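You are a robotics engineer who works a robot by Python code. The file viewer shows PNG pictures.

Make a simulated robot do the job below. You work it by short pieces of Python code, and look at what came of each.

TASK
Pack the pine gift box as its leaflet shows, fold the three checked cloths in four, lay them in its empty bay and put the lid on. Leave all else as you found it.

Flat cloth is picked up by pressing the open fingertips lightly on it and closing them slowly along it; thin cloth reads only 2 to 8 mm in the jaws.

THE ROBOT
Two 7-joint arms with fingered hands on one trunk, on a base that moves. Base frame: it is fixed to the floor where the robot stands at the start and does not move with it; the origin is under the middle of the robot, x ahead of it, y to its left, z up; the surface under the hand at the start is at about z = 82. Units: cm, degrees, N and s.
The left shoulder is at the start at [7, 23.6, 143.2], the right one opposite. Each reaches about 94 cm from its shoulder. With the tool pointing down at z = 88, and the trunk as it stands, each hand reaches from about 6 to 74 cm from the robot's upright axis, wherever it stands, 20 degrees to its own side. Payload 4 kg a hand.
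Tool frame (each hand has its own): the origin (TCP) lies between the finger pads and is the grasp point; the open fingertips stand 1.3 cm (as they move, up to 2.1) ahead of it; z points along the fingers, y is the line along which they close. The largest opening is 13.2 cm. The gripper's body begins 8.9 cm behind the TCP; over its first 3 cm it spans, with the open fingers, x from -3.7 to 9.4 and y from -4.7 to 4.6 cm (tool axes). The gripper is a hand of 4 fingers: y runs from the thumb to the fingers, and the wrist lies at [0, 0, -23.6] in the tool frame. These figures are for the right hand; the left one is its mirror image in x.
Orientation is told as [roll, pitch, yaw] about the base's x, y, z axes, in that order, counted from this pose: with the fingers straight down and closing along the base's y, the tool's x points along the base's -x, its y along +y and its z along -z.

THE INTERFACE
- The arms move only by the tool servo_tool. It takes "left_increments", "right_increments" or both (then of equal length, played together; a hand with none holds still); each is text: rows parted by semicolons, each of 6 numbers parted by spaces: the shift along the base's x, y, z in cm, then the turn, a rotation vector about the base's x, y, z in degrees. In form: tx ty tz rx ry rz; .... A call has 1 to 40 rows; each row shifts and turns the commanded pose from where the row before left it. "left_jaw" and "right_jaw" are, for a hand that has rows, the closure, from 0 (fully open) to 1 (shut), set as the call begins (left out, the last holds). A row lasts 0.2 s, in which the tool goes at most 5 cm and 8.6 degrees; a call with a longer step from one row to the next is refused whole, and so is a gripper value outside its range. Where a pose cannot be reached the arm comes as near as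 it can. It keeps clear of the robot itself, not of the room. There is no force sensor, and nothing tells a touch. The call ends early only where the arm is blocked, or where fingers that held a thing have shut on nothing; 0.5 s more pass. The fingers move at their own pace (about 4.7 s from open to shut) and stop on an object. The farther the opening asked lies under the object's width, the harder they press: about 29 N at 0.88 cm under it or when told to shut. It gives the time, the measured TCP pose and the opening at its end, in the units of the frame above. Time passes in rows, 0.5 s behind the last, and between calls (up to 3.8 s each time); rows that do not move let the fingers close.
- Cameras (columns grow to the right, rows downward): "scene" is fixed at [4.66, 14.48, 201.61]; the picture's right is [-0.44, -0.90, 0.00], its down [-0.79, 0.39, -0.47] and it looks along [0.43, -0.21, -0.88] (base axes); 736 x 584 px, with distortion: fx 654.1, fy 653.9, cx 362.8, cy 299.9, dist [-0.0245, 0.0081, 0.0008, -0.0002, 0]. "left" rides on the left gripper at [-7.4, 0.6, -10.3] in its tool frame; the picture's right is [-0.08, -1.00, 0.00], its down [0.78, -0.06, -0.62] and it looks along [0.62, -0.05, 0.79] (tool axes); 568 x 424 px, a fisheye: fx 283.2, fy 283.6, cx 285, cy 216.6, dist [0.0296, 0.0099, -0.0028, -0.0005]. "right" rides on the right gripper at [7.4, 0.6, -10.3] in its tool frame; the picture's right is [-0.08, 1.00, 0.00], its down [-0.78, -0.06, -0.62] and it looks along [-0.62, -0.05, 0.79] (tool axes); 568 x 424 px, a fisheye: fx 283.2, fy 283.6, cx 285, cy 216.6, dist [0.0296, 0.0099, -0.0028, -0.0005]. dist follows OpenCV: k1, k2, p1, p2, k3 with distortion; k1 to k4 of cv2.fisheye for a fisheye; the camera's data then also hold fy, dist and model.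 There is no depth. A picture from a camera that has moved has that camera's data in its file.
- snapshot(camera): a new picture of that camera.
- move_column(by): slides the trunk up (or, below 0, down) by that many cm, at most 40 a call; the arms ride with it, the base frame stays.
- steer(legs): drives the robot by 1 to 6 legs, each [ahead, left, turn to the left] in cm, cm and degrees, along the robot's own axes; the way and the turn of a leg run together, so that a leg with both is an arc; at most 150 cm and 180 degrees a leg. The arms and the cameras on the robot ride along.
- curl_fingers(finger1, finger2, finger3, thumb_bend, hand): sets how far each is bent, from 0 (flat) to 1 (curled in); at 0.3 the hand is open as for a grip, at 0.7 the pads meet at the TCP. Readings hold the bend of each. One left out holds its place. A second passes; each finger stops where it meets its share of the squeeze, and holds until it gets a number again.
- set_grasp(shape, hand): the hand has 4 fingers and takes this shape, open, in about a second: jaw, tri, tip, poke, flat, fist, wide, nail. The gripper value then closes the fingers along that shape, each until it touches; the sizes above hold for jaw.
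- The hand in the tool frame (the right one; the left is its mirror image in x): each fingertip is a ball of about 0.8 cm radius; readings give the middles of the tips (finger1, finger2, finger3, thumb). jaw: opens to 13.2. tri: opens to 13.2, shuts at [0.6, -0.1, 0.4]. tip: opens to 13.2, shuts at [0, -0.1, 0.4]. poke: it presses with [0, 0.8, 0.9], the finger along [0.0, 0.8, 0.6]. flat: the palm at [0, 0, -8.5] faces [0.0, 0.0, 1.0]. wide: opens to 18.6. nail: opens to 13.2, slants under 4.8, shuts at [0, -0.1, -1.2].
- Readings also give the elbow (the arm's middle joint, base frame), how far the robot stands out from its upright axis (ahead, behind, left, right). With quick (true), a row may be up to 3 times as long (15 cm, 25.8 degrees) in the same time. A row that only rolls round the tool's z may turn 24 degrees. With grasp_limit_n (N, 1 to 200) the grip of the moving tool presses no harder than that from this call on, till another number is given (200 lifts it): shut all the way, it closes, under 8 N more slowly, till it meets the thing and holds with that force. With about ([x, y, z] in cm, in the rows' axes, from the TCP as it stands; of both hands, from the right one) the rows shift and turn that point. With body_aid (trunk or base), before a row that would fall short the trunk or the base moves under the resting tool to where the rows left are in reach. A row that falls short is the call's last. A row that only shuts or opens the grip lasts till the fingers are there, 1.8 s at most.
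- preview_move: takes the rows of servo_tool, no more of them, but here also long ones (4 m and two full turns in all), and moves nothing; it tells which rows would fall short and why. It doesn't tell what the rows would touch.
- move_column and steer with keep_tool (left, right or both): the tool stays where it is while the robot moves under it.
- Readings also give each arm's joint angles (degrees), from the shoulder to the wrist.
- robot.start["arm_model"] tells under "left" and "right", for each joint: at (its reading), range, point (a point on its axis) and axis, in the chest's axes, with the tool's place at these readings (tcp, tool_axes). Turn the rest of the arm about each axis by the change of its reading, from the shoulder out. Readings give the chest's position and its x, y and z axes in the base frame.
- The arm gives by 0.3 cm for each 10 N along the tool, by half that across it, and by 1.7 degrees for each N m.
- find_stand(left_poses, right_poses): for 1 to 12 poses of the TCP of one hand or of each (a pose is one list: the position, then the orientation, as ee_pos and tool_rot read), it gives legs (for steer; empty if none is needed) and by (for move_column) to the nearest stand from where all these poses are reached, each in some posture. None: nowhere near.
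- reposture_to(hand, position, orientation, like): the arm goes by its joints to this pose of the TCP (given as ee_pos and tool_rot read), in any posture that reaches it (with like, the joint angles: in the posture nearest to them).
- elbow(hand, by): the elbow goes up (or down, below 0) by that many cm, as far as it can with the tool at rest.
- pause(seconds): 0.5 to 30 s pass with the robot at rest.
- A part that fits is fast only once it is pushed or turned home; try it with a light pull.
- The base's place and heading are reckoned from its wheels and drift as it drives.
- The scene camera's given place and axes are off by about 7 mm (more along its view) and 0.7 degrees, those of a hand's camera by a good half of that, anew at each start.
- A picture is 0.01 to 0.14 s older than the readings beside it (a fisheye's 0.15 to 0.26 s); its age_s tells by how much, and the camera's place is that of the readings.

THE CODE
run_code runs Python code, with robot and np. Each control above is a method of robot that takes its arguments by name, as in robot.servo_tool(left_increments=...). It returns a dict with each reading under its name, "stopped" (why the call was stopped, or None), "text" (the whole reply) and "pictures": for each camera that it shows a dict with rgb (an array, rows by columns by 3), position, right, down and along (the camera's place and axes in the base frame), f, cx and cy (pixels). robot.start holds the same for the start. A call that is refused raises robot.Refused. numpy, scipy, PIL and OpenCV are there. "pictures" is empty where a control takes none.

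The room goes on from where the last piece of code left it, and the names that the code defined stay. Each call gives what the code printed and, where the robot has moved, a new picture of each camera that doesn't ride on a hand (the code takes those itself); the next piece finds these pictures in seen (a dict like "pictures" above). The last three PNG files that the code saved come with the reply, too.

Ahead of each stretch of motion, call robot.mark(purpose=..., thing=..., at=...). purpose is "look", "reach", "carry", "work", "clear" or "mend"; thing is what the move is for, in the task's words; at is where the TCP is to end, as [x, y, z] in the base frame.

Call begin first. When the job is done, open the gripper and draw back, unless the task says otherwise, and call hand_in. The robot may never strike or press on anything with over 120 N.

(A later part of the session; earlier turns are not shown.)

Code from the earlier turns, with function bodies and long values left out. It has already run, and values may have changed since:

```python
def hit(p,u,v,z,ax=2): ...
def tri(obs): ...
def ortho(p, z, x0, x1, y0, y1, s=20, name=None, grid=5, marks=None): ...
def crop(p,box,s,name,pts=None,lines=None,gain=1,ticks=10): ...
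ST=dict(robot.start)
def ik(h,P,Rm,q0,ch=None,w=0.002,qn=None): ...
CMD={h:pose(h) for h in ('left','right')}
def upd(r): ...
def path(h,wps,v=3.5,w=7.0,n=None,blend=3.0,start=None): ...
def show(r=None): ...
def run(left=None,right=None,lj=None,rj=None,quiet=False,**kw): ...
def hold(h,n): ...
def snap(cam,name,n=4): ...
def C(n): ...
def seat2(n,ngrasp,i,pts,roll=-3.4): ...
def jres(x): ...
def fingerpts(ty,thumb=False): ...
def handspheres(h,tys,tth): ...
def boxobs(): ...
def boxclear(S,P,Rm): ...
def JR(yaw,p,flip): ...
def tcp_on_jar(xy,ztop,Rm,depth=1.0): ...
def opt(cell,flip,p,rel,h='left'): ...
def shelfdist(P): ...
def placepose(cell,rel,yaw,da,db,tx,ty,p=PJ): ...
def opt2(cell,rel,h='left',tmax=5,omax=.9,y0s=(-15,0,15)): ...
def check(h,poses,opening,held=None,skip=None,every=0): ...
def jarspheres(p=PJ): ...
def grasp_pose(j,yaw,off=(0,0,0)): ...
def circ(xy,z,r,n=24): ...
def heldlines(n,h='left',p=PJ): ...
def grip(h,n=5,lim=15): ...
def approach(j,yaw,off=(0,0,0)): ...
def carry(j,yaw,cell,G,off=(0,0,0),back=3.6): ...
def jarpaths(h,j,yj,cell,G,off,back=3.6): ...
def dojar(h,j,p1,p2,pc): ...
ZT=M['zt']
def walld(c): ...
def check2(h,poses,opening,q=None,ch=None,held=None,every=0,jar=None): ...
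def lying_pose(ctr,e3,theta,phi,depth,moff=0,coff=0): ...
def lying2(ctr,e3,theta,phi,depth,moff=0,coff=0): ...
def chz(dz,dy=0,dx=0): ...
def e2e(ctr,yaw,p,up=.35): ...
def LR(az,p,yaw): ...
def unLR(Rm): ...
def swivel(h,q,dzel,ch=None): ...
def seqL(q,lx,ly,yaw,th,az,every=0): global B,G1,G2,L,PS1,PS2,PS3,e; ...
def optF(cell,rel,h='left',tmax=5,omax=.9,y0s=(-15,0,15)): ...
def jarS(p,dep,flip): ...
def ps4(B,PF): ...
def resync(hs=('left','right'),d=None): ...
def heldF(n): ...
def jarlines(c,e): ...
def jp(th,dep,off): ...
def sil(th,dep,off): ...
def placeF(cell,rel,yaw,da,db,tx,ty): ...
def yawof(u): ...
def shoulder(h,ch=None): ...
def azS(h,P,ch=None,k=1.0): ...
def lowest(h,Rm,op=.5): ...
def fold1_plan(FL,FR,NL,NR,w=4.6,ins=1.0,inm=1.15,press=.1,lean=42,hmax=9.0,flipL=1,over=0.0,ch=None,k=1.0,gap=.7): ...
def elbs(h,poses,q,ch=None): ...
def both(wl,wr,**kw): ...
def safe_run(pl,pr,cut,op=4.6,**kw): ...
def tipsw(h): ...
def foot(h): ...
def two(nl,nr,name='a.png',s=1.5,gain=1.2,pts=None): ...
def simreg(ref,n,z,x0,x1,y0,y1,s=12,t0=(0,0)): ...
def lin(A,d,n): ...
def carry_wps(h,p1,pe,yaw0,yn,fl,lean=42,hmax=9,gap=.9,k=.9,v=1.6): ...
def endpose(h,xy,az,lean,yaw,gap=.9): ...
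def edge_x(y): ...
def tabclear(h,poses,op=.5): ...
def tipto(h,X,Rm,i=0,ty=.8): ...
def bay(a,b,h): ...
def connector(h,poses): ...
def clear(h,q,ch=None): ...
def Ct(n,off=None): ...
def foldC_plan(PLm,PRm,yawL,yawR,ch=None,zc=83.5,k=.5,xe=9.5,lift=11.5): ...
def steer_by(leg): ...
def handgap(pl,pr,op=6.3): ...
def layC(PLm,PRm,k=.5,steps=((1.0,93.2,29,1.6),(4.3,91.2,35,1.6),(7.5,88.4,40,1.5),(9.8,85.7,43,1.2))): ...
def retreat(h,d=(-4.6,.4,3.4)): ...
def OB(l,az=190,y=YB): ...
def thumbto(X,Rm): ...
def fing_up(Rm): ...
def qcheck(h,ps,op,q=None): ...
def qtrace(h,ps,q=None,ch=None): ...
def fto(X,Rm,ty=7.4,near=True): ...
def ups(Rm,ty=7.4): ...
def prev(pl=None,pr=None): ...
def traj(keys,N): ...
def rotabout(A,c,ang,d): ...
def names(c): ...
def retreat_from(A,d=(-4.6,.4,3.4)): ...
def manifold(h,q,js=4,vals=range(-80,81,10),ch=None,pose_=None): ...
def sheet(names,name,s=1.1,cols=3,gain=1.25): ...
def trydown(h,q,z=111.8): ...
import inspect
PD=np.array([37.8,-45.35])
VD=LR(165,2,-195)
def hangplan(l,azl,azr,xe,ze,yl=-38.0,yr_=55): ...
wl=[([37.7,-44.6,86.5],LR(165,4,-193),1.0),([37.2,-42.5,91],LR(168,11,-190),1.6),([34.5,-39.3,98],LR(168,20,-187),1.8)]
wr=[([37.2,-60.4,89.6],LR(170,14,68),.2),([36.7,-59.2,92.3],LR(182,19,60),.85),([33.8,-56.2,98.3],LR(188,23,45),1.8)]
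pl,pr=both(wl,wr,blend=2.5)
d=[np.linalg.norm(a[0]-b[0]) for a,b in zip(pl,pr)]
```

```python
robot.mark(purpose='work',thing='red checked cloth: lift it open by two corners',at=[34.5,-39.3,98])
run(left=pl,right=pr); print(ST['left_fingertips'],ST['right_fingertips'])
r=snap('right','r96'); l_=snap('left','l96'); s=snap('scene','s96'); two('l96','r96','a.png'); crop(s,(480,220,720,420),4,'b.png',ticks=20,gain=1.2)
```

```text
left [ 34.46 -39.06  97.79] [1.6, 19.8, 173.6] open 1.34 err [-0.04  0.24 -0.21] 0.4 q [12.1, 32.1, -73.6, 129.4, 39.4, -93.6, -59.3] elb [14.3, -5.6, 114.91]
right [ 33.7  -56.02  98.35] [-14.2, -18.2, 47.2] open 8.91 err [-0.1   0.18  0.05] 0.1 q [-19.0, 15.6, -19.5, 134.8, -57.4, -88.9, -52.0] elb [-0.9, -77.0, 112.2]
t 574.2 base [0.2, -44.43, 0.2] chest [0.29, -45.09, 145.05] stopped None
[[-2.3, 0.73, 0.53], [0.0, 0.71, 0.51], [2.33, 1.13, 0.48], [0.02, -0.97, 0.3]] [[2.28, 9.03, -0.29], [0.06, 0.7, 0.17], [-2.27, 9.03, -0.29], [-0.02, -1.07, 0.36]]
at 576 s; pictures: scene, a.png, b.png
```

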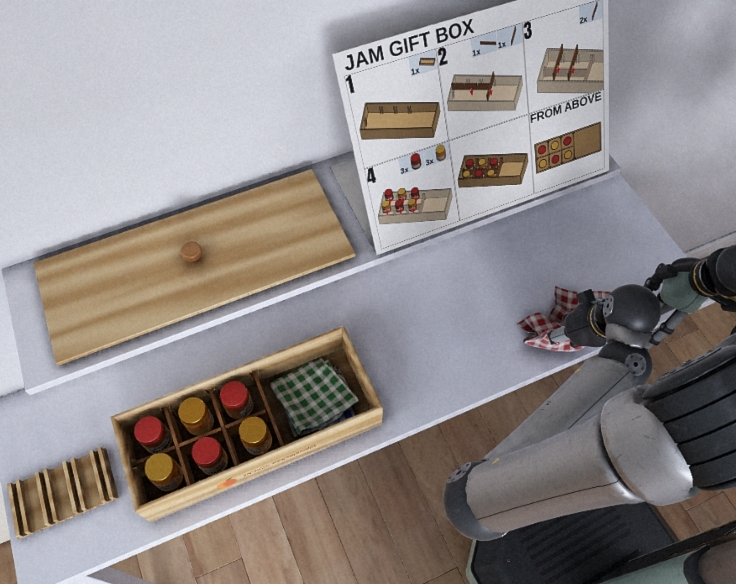

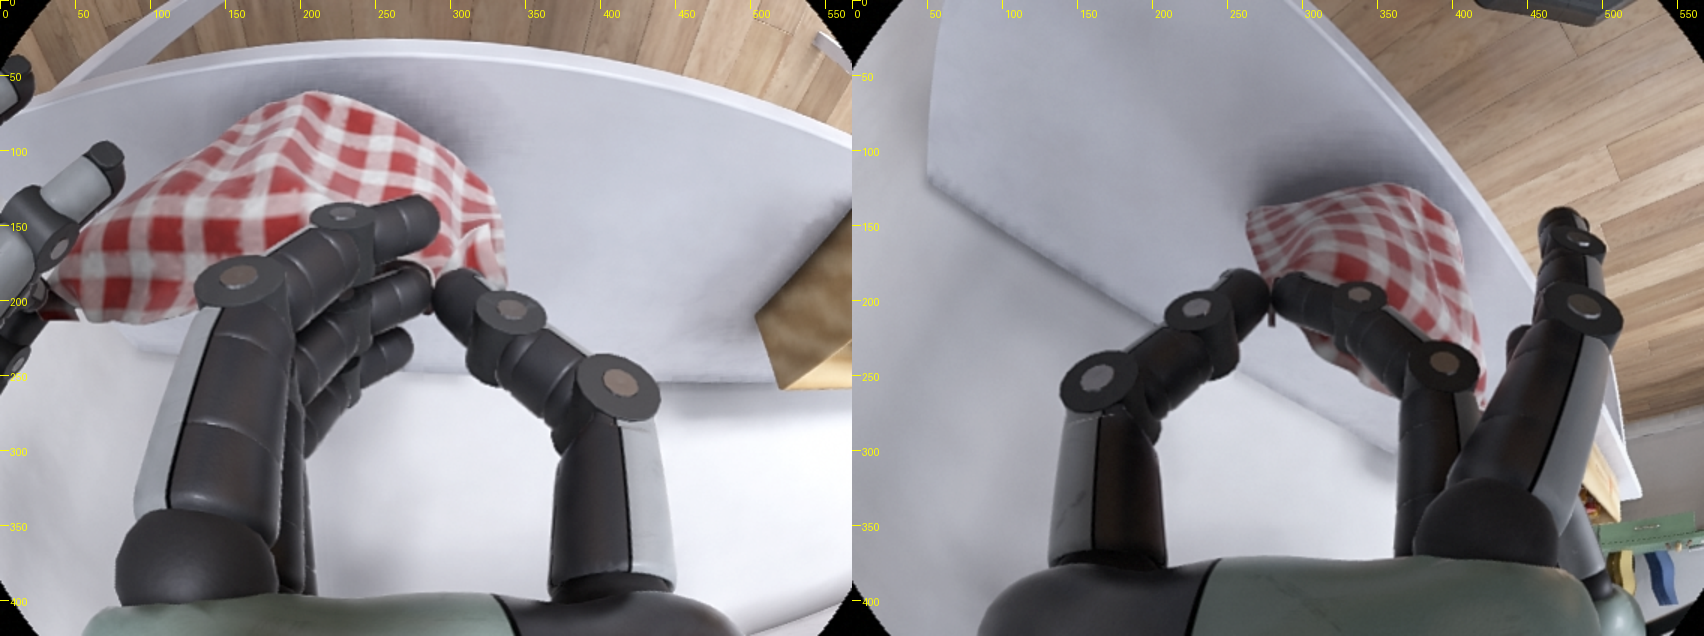

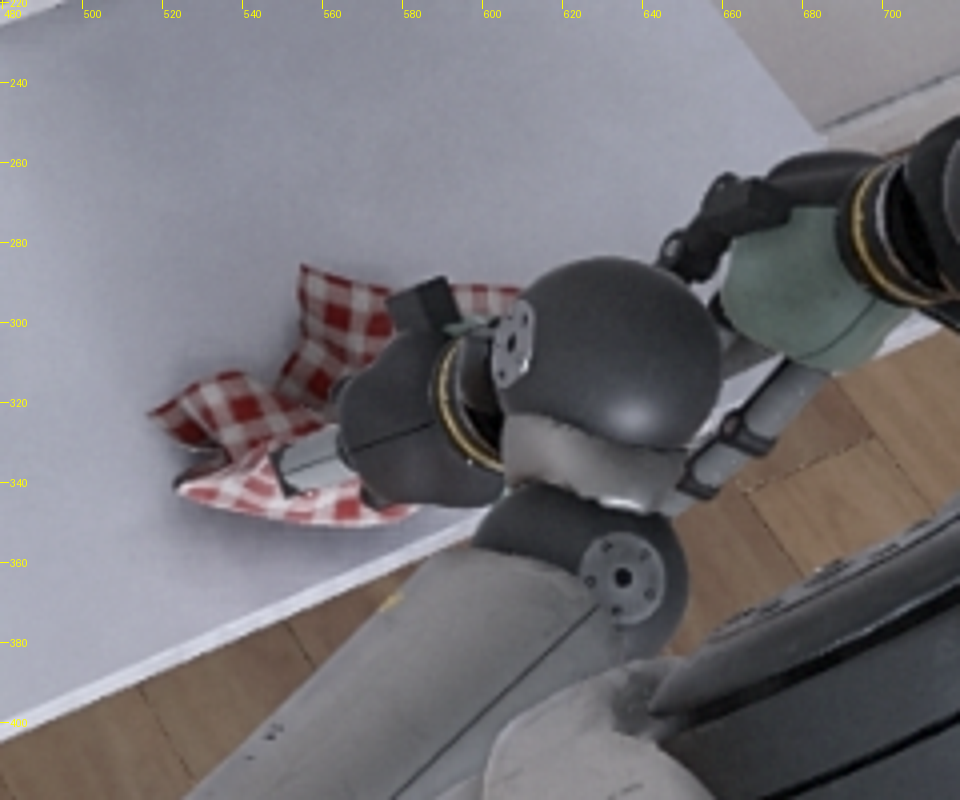

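```python
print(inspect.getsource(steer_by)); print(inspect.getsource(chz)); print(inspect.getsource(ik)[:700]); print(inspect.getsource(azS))
for u,v in ((516,323),(555,286),(523,342),(580,348)): print(hit(C('s96'),u,v,ZT+.5).round(1))
```

```text
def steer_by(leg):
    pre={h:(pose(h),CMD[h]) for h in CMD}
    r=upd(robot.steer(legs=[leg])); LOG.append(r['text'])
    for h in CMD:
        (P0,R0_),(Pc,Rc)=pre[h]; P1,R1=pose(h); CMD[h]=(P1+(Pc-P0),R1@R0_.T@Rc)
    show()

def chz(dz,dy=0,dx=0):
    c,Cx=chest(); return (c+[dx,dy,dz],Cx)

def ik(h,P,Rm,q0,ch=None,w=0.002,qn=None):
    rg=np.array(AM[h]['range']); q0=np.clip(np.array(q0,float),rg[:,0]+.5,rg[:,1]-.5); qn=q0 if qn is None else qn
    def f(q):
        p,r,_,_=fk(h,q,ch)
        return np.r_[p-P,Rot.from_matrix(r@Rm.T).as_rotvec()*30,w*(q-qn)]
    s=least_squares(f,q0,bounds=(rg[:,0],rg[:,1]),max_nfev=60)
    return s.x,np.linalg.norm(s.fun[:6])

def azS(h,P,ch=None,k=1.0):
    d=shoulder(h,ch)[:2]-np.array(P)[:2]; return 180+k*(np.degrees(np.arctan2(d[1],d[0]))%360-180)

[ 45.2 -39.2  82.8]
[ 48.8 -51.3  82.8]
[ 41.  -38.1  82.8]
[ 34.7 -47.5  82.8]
at 576 s; pictures: none, as the robot has not moved
```

```python
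robot.mark(purpose='work',thing='red checked cloth: let it hang open in front of the table',at=[18.5,-39.3,98])
steer_by([-16,0,0]); print(ST['left_fingertips'],ST['right_fingertips'])
r=snap('right','r97'); l_=snap('left','l97'); s=snap('scene','s97'); two('l97','r97','a.png'); crop(s,(480,260,736,480),4,'b.png',ticks=20,gain=1.2)
```

```text
left [ 18.91 -39.29  97.83] [1.6, 19.8, 173.4] open 1.34 err [-0.04  0.24 -0.21] 0.4 q [12.1, 32.1, -73.5, 129.4, 39.4, -93.6, -59.4] elb [-1.09, -5.71, 114.92]
right [ 18.09 -56.16  98.35] [-14.2, -18.2, 47.1] open 8.91 err [-0.1   0.18  0.05] 0.1 q [-18.9, 15.6, -19.5, 134.7, -57.4, -88.9, -52.0] elb [-16.48, -77.1, 112.19]
t 578.3 base [-15.64, -45.28, 0.2] chest [-15.33, -45.19, 145.04] stopped None
[[-2.3, 0.73, 0.53], [0.0, 0.71, 0.51], [2.33, 1.13, 0.48], [0.02, -0.97, 0.3]] [[2.28, 9.03, -0.29], [0.06, 0.7, 0.17], [-2.27, 9.03, -0.29], [-0.02, -1.07, 0.36]]
at 580 s; pictures: scene, a.png, b.png
```

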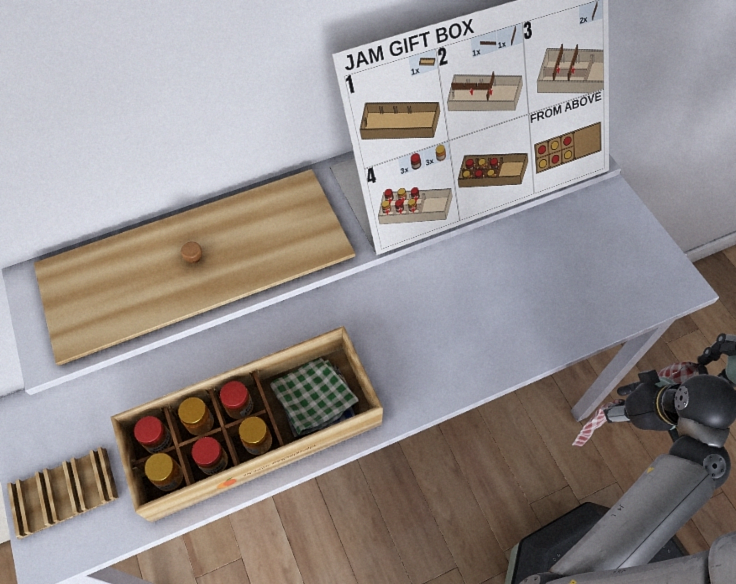

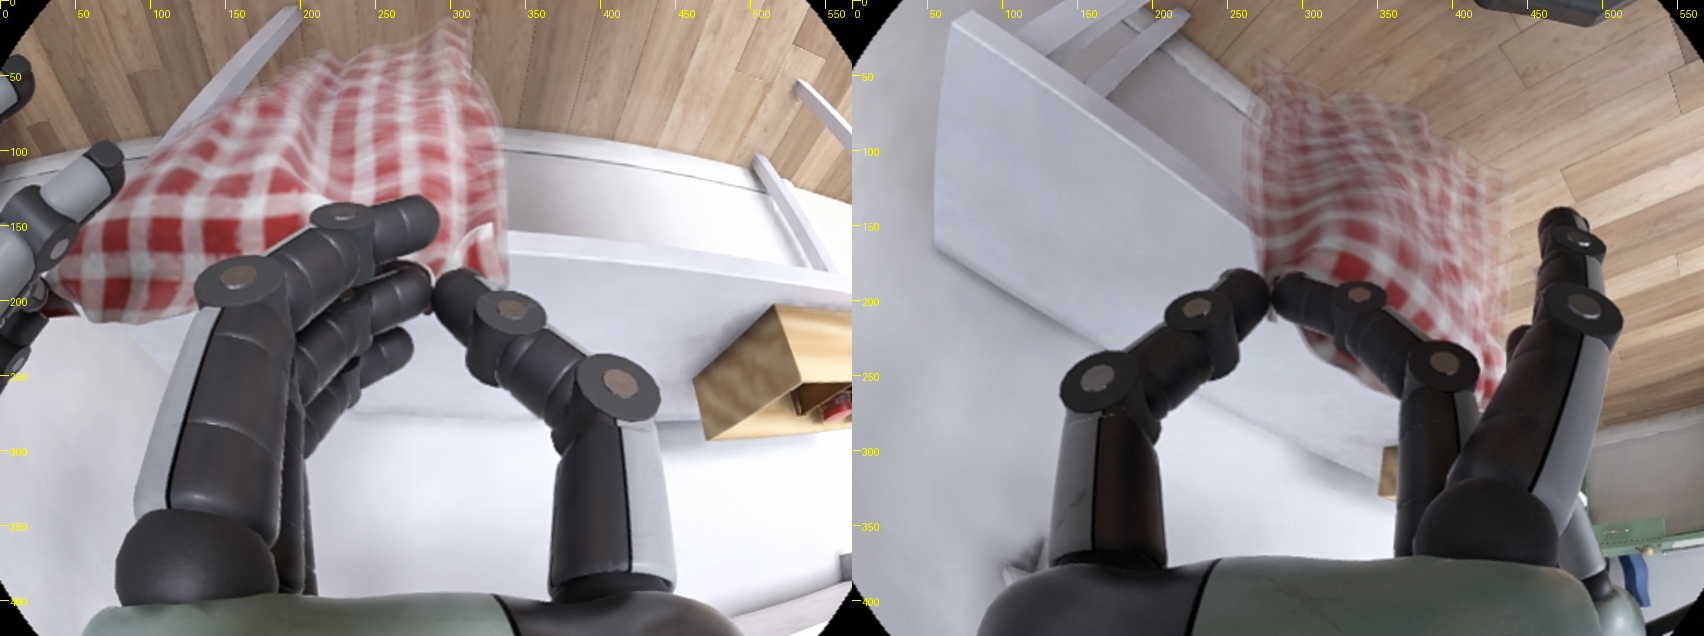

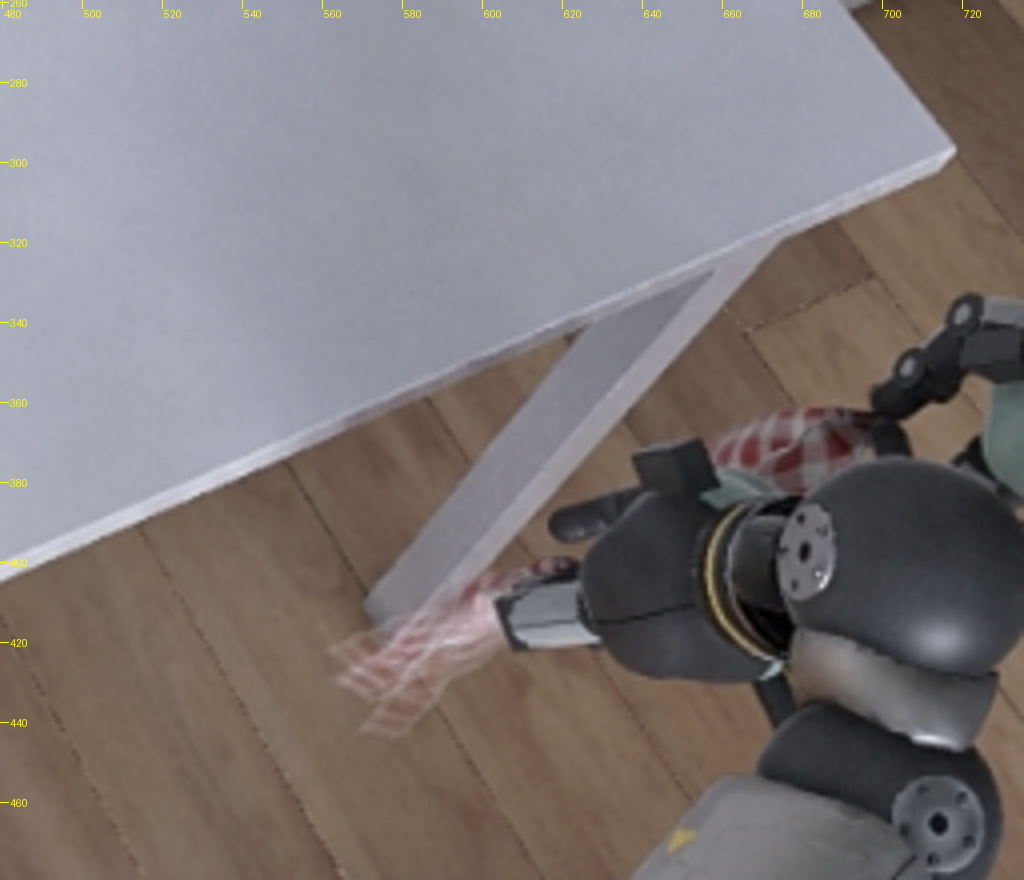

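```python
r=snap('right','r98',1); l_=snap('left','l98',1); s=snap('scene','s98',1); two('l98','r98','a.png'); crop(s,(480,260,736,480),4,'b.png',ticks=20,gain=1.2)
```

```text
at 584 s; pictures: a.png, b.png
```

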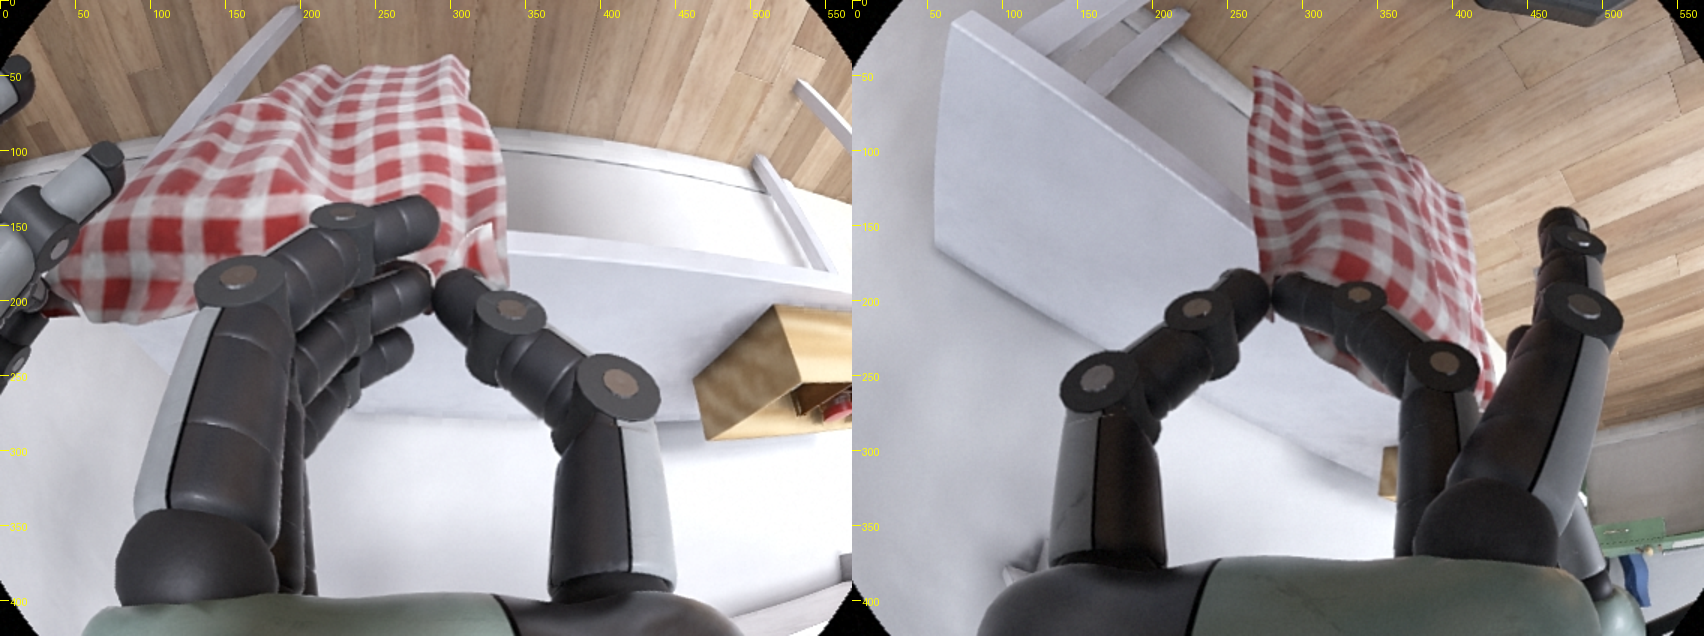

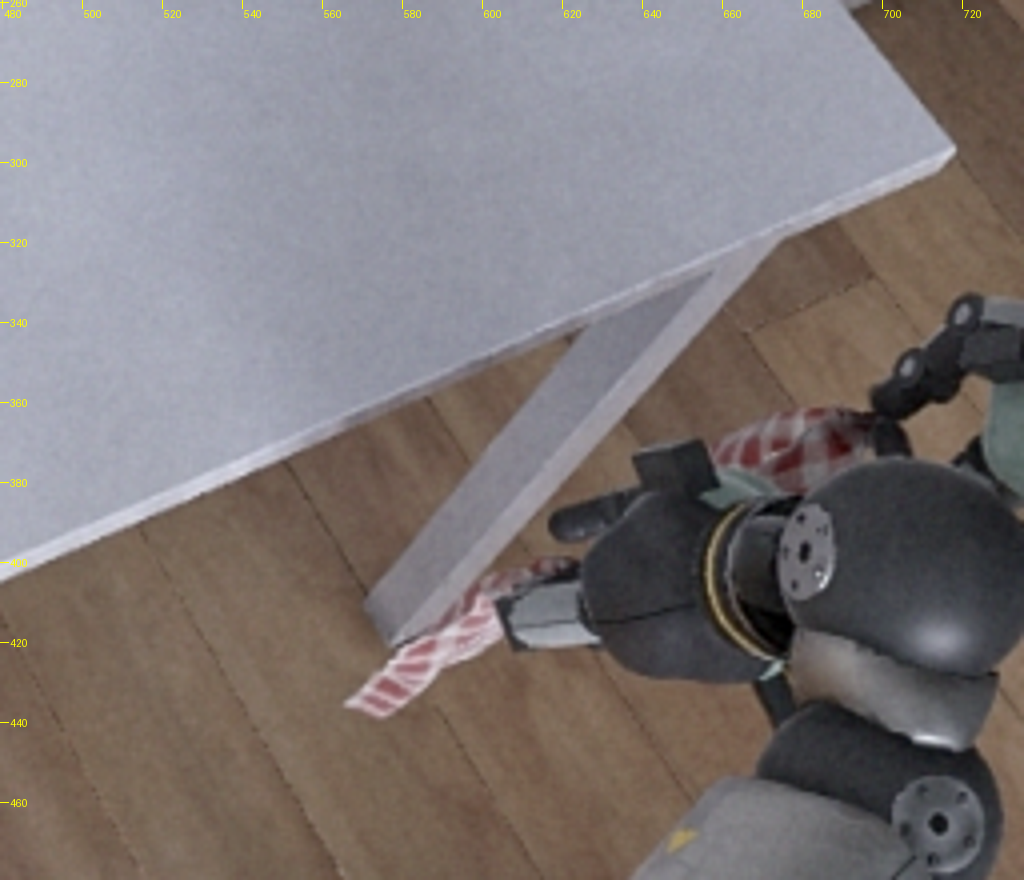

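```python
print(tri([(C('l98'),305,37),(C('r98'),408,128)]),tri([(C('l98'),313,46),(C('s98'),566,436)]),tri([(C('l98'),305,37),(C('s98'),575,438)]),tri([(C('l98'),216,44),(C('r98'),268,44)]))
wl=[([27.0,-38.0,90.0],LR(168,16,-184),2.0)]
wr=[([25.0,-55.9,90.0],LR(188,19,52),2.0)]
pl,pr=both(wl,wr,blend=3); d=[np.linalg.norm(a[0]-b[0]) for a,b in zip(pl,pr)]
print(len(pl),round(max(d),1),handgap(pl,pr,1),'\n  ',qtrace('left',pl)[1],'\n  ',qtrace('right',pr)[1])
ql=qtrace('left',pl)[0]; qr=qtrace('right',pr)[0]
ch=chz(0,0,15.8)
sl=(pl[-1][0]+[15.8,0,0],pl[-1][1]); sr=(pr[-1][0]+[15.8,0,0],pr[-1][1])
wl2=[([51.5,-38.5,91.5],LR(168,30,-184),1.5),([47.5,-38.3,93.6],LR(168,24,-184),1.5),([42.5,-38,91],LR(168,14,-184),1.5),([39.3,-38,87],LR(168,6,-184),1.5),([37.8,-38,83.8],LR(168,0,-184),1.2)]
wr2=[([49.5,-56.4,91.0],LR(188,30,58),1.5),([47.0,-56.3,92.6],LR(185,24,62),1.5),([43,-56.1,90.3],LR(182,15,66),1.5),([40,-56,86.8],LR(178,8,72),1.5),([38.5,-56,84],LR(175,4,78),1.2)]
p2=path('left',wl2,start=sl,n=24); r2=path('right',wr2,start=sr,n=24)
print(handgap(p2,r2,1),'\n  ',qtrace('left',p2,ql,ch)[1],'\n  ',qtrace('right',r2,qr,ch)[1])
```

```text
(array([ 21.19, -38.72,  73.76]), [0.49, 0.49]) (array([ 22.23, -37.78,  74.9 ]), [0.11, 0.11]) (array([ 20.88, -38.69,  75.78]), [0.0, 0.0]) (array([ 34.91, -57.72,  49.8 ]), [2.68, 2.68])
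9 18.0 (np.float64(6.1), 0) 
   {'q2min': 8, 'lim': 15, 'shelf': 23.4, 'ik': np.float64(0.0), 'end': [-5, 8, -37, 108, 35, -83, -91]} 
   {'q2min': 15, 'lim': 10, 'shelf': 25.6, 'ik': np.float64(0.0), 'end': [0, 23, -33, 112, -52, -77, -51]}
(np.float64(6.7), 23) 
   {'q2min': 1, 'lim': 24, 'shelf': 7.1, 'ik': np.float64(0.0), 'end': [-4, 3, -35, 96, 32, -91, -91]} 
   {'q2min': 6, 'lim': 7, 'shelf': 8.1, 'ik': np.float64(0.0), 'end': [2, 8, -19, 93, -77, -84, -71]}
at 584 s; pictures: none, as the robot has not moved
```

```python
print(prev(pl,pr))
robot.mark(purpose='work',thing='red checked cloth: draw it flat onto the table',at=[51.5,-38.5,91.5])
run(left=pl,right=pr,quiet=True)
assert not ST['stopped'] and ST['left_elbow'][2]<116 and ST['right_elbow'][2]<116
steer_by([15.9,0,0]); print(ST['left_fingertips'],ST['right_fingertips'])
r=snap('right','r99',2); l_=snap('left','l99',2); s=snap('scene','s99',2); two('l99','r99','a.png'); crop(s,(480,220,720,420),4,'b.png',ticks=20,gain=1.2)
```

```text
every row is in reach
left [ 43.   -37.86  89.66] [1.9, 15.6, 176.4] open 1.34 err [-0.07  0.19 -0.24] 0.6 q [-5.2, 9.4, -39.2, 108.4, 36.0, -83.2, -89.6] elb [6.8, -17.89, 110.41]
right [ 40.93 -55.84  89.94] [-13.1, -13.3, 53.2] open 8.91 err [-0.09  0.08  0.01] 0.4 q [-0.1, 23.9, -33.0, 113.1, -54.0, -77.2, -48.5] elb [9.99, -81.29, 112.59]
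t 592.1 base [0.42, -44.87, -0.3] chest [1.36, -45.23, 145.05] stopped None
[[-2.3, 0.73, 0.53], [0.0, 0.71, 0.51], [2.33, 1.13, 0.48], [0.02, -0.97, 0.3]] [[2.28, 9.03, -0.29], [0.06, 0.7, 0.17], [-2.27, 9.03, -0.29], [-0.02, -1.07, 0.36]]
at 593 s; pictures: scene, a.png, b.png
```

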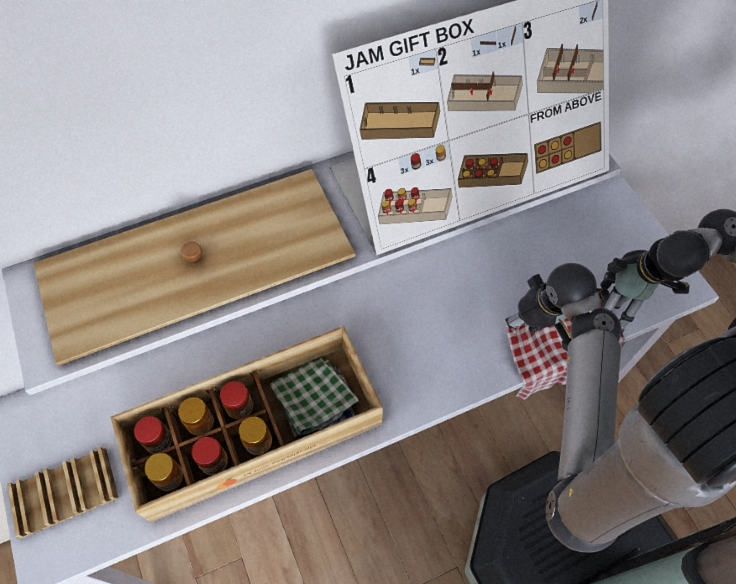

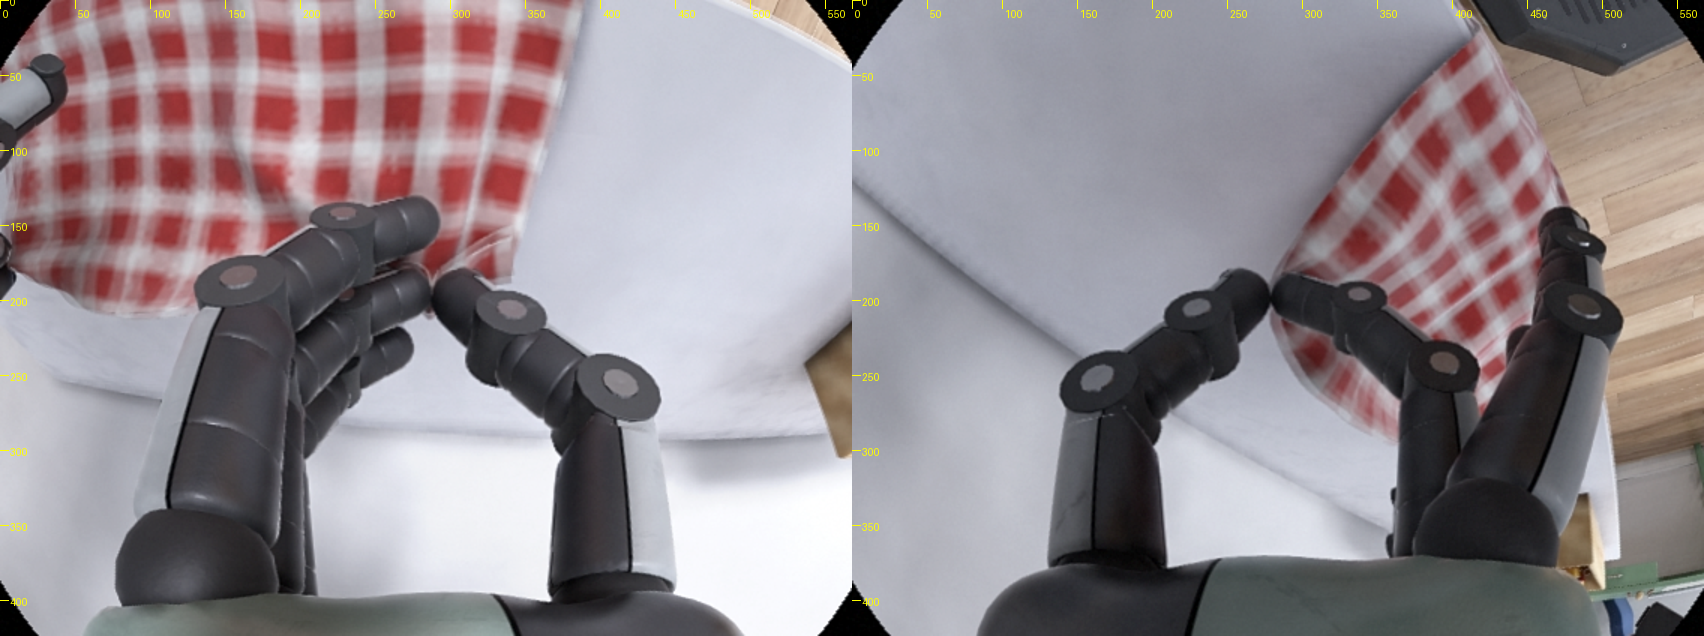

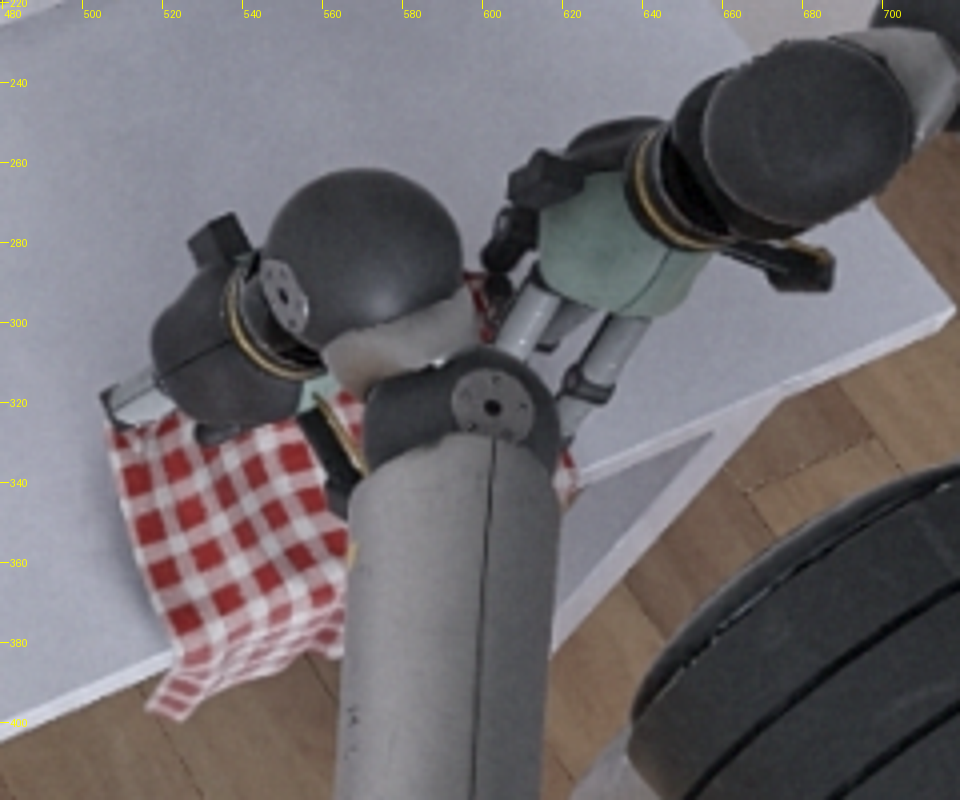

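```python
s=snap('scene','s99',2); show(); print(CMD['left'][0],CMD['right'][0], ST['chest axes'])
ortho(s,ZT+.3,24,56,-64,-28,s=24,name='a.png',grid=2)
```

```text
left [ 43.   -37.86  89.66] [1.9, 15.6, 176.4] open 1.34 err [-0.07  0.19 -0.24] 0.6 q [-5.2, 9.4, -39.2, 108.4, 36.0, -83.2, -89.6] elb [6.8, -17.89, 110.41]
right [ 40.93 -55.84  89.94] [-13.1, -13.3, 53.2] open 8.91 err [-0.09  0.08  0.01] 0.4 q [-0.1, 23.9, -33.0, 113.1, -54.0, -77.2, -48.5] elb [9.99, -81.29, 112.59]
t 592.1 base [0.42, -44.87, -0.3] chest [1.36, -45.23, 145.05] stopped None
[ 43.07 -38.05  89.9 ] [ 41.02 -55.92  89.93] [[1.0, -0.0013, -0.0063], [0.0013, 1.0, 0.0003], [0.0063, -0.0003, 1.0]]
at 593 s; pictures: a.png
```

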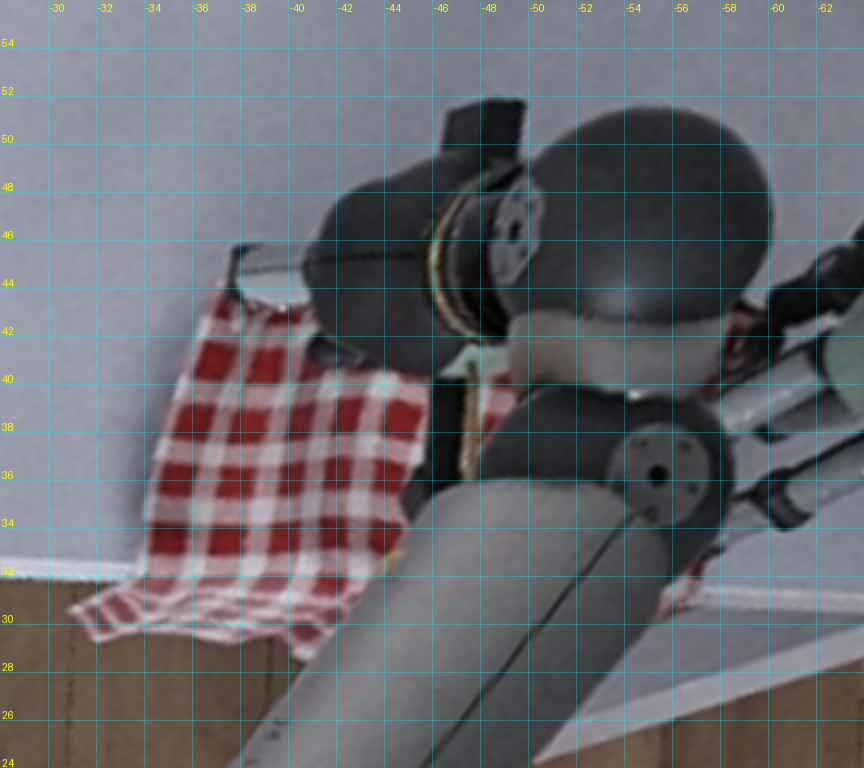

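```python
wl=[([49.0,-38.3,90.0],LR(168,26,-184),1.4),([54.0,-38.6,92.0],LR(168,34,-184),1.4)]
wr=[([46.9,-56.2,90.0],LR(188,25,55),1.4),([51.9,-56.5,92.0],LR(188,33,57),1.4)]
pl,pr=both(wl,wr,blend=2.5); d=[np.linalg.norm(a[0]-b[0]) for a,b in zip(pl,pr)]
a,b=qtrace('left',pl)[1],qtrace('right',pr)[1]
print(len(pl),round(max(d),1),handgap(pl,pr,1),'\n  ',a,'\n  ',b); print(prev(pl,pr))
assert min(a['shelf'],b['shelf'])>4.5 and min(a['lim'],b['lim'])>8
run(left=pl,right=pr)
r=snap('right','r100',2); l_=snap('left','l100',2); s=snap('scene','s100',2); two('l100','r100','a.png'); ortho(s,ZT+.3,24,56,-64,-28,s=24,name='b.png',grid=2)
```

```text
11 18.0 (np.float64(7.3), 0) 
   {'q2min': -1, 'lim': 22, 'shelf': 6.0, 'ik': np.float64(0.0), 'end': [-5, -1, -24, 102, 21, -62, -92]} 
   {'q2min': 23, 'lim': 29, 'shelf': 7.2, 'ik': np.float64(0.0), 'end': [21, 37, -58, 107, -21, -64, -61]}
every row is in reach
left [ 53.75 -38.48  91.84] [5.0, 33.5, 177.8] open 1.34 err [-0.25  0.12 -0.16] 0.5 q [-5.0, -0.8, -25.4, 101.6, 22.3, -62.3, -92.3] elb [7.3, -23.49, 110.19]
right [ 51.61 -56.46  92.11] [-26.3, -21.6, 61.8] open 8.91 err [-0.29  0.04  0.11] 0.7 q [21.4, 37.5, -59.6, 107.5, -20.2, -63.2, -60.5] elb [19.51, -87.8, 118.4]
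t 595.9 base [0.38, -44.87, -0.3] chest [0.78, -45.29, 145.05] stopped None
at 596 s; pictures: scene, a.png, b.png
```

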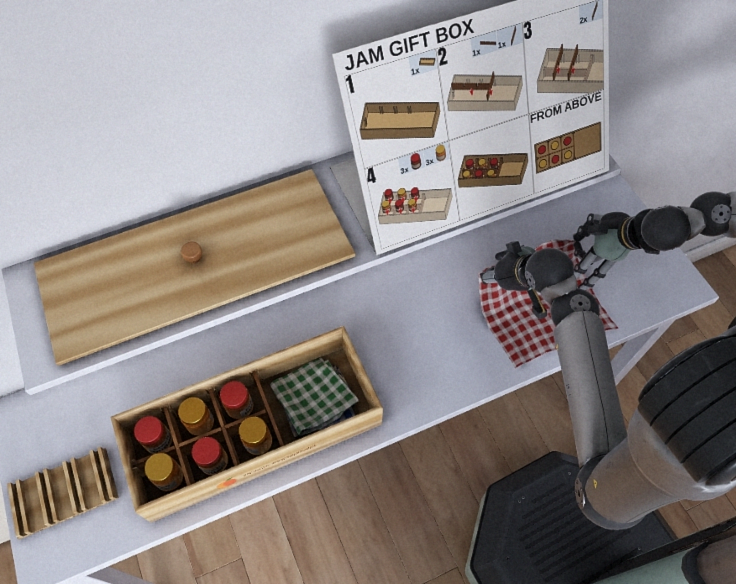

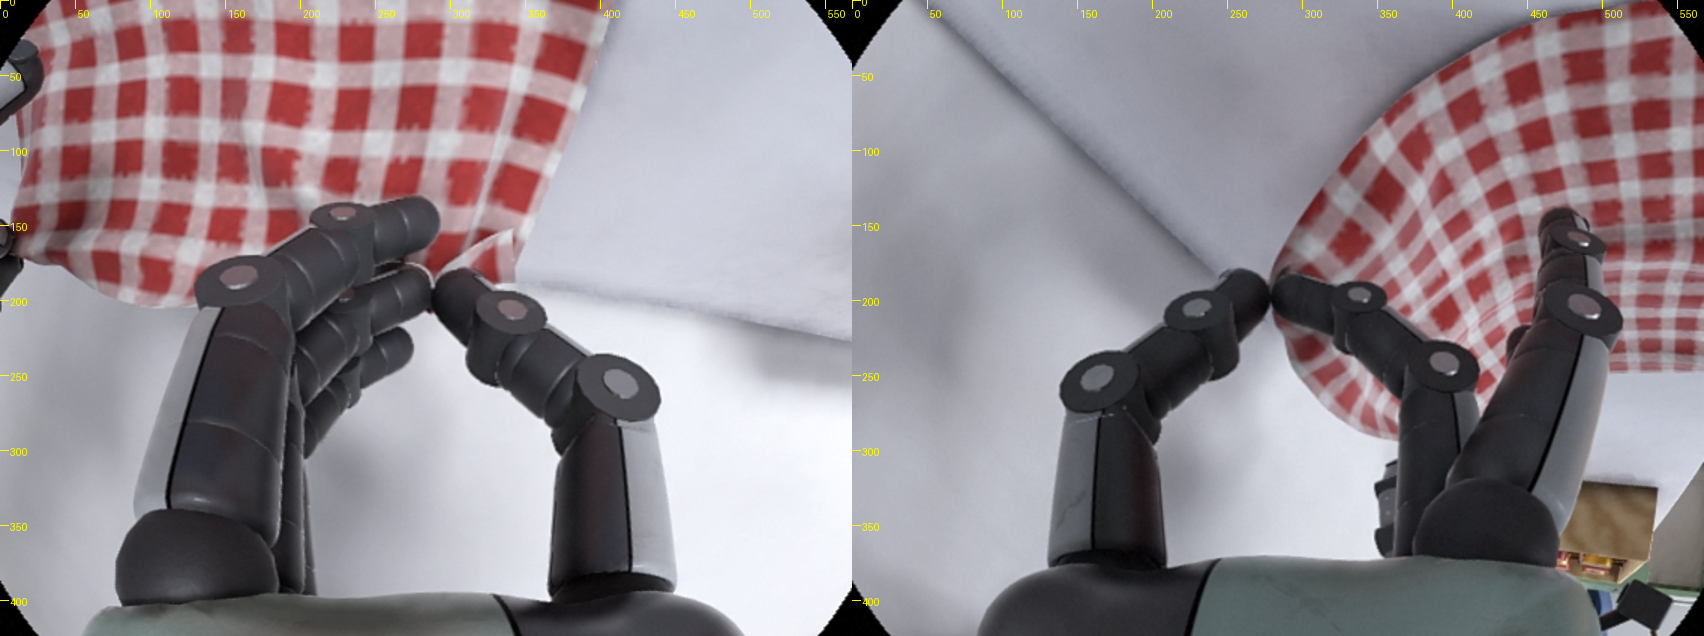

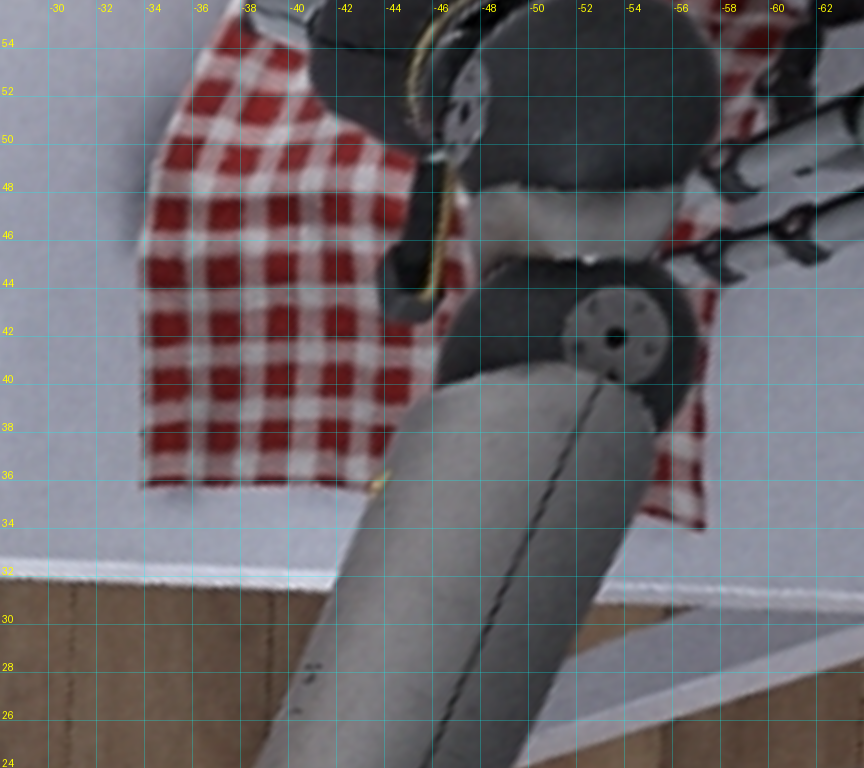

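```python
CMD['left']=(CMD['left'][0]+[-.2,-.08,0],CMD['left'][1]); CMD['right']=(CMD['right'][0]+[-.22,-.1,0],CMD['right'][1])
wl=[([48.6,-38.6,92.8],LR(168,25,-184),1.4),([44.6,-38.6,91.6],LR(168,17,-184),1.4),([41.6,-38.6,89.2],LR(168,10,-184),1.3),([39.7,-38.6,86.6],LR(168,5,-184),1.2)]
wr=[([47.4,-56.6,91.3],LR(185,25,60),1.27),([43.9,-56.6,90.2],LR(180,18,62),1.23),([41.5,-56.6,88.3],LR(175,12,64),1.03),([40.0,-56.6,86.3],LR(165,8,66),.93)]
pl,pr=both(wl,wr,blend=2.5); d=[np.linalg.norm(a[0]-b[0]) for a,b in zip(pl,pr)]
a,b=qtrace('left',pl)[1],qtrace('right',pr)[1]
print(len(pl),round(max(d),1),handgap(pl,pr,1),'\n  ',a,'\n  ',b); print(prev(pl,pr))
assert min(a['shelf'],b['shelf'])>4.5 and min(a['lim'],b['lim'])>8
robot.mark(purpose='work',thing='red checked cloth: first fold, hem onto hem',at=[38.0,-38.6,83.8])
run(left=pl,right=pr)
r=snap('right','r101',2); l_=snap('left','l101',2); s=snap('scene','s101',2); two('l101','r101','a.png'); ortho(s,ZT+.3,28,56,-64,-28,s=24,name='b.png',grid=2)
```

```text
15 18.1 (np.float64(6.8), 14) 
   {'q2min': -1, 'lim': 22, 'shelf': 6.3, 'ik': np.float64(0.0), 'end': [-4, 6, -37, 101, 33, -90, -89]} 
   {'q2min': 7, 'lim': 9, 'shelf': 7.5, 'ik': np.float64(0.0), 'end': [0, 7, -18, 98, -75, -88, -63]}
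every row is in reach
left [ 39.67 -38.33  86.43] [0.2, 4.8, 176.3] open 1.34 err [-0.03  0.27 -0.17] 0.6 q [-3.4, 6.6, -38.8, 101.4, 34.6, -90.5, -88.8] elb [7.79, -19.6, 110.21]
right [ 39.93 -56.44  86.37] [-8.1, -1.7, 65.9] open 8.91 err [-0.07  0.16  0.07] 0.5 q [-2.2, 7.7, -18.2, 100.7, -66.8, -87.5, -69.9] elb [9.1, -72.4, 110.41]
t 599.7 base [0.38, -44.87, -0.3] chest [0.69, -45.22, 145.01] stopped None
at 600 s; pictures: scene, a.png, b.png
```

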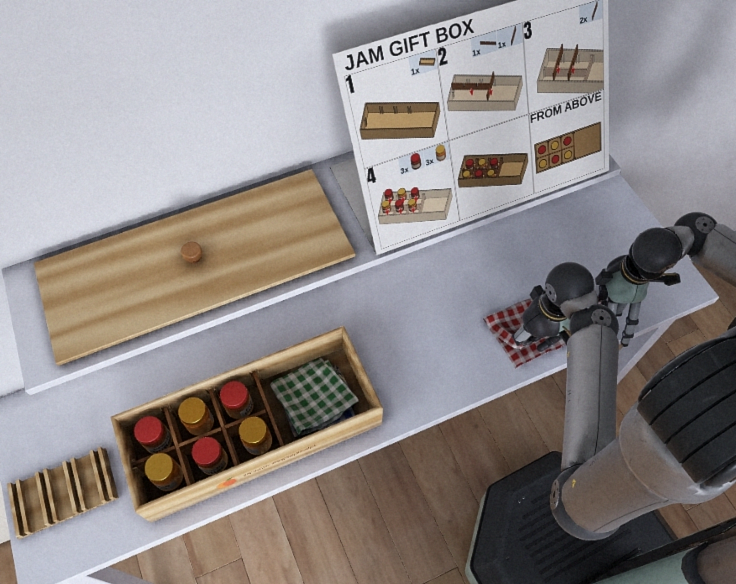

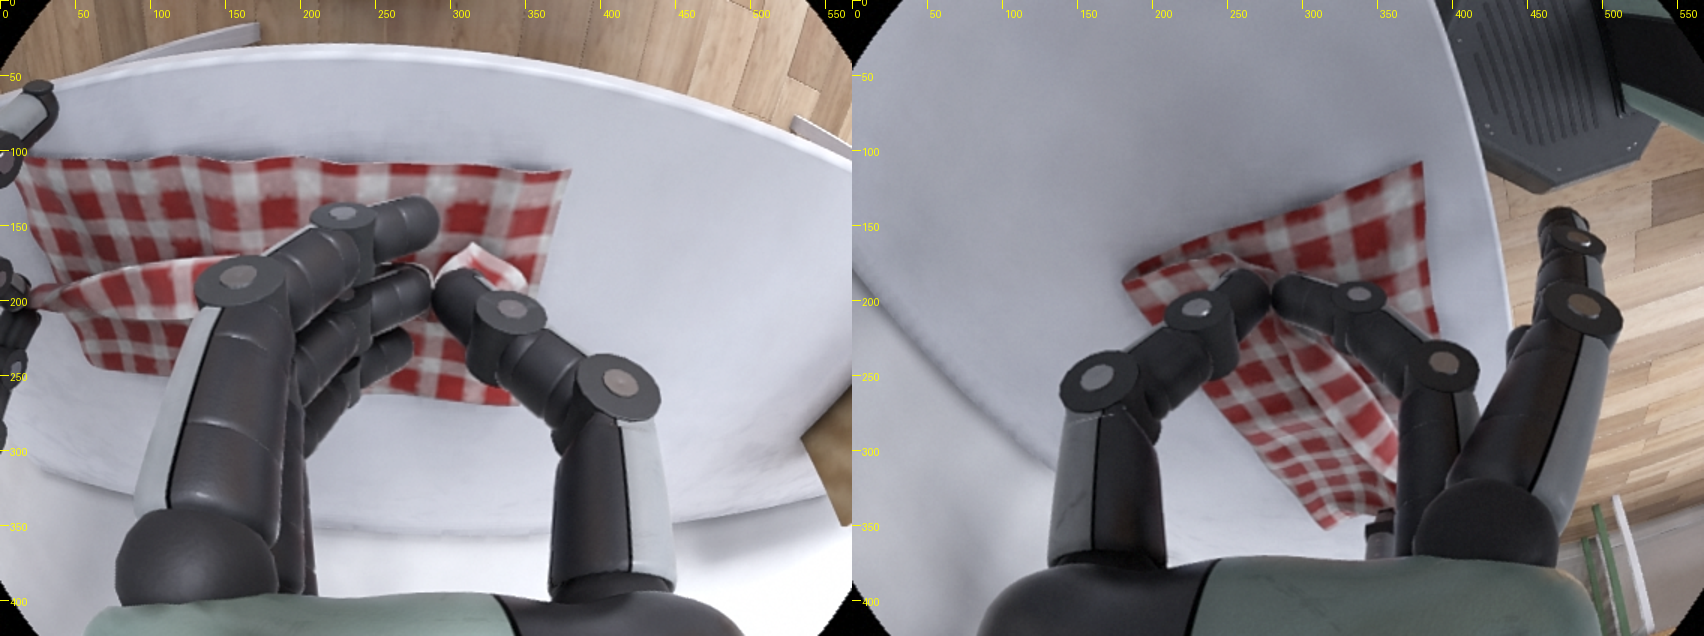

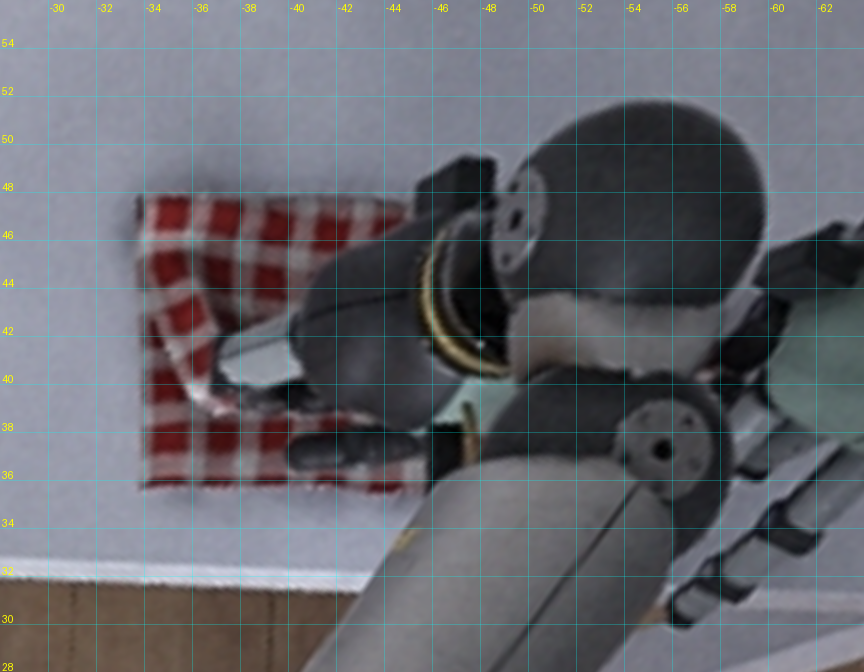

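```python
r=snap('right','r101',6); l_=snap('left','l101',6)
print('BL',hit(C('l101'),571/1.5,170/1.5,ZT+.15).round(2),'crL',hit(C('l101'),520/1.5,405/1.5,ZT+.7).round(2))
print('BR',hit(C('r101'),(1422-852)/1.5,161/1.5,ZT+.15).round(2),'crR',hit(C('r101'),(1122-852)/1.5,279/1.5,ZT+.7).round(2))
crop(C('l101'),(0,90,400,290),3.2,'a.png',ticks=20,gain=1.3); crop(C('r101'),(160,90,420,370),3.6,'b.png',ticks=20,gain=1.3)
ortho(C('l101'),ZT+.15,32,52,-60,-30,s=32,name='c.png',grid=2)
```

```text
BL [ 37.08 -33.7   82.41] crL [ 49.72 -33.59  82.96]
BR [ 34.15 -57.49  82.41] crR [ 47.08 -58.3   82.96]
at 600 s; pictures: a.png, b.png, c.png
```

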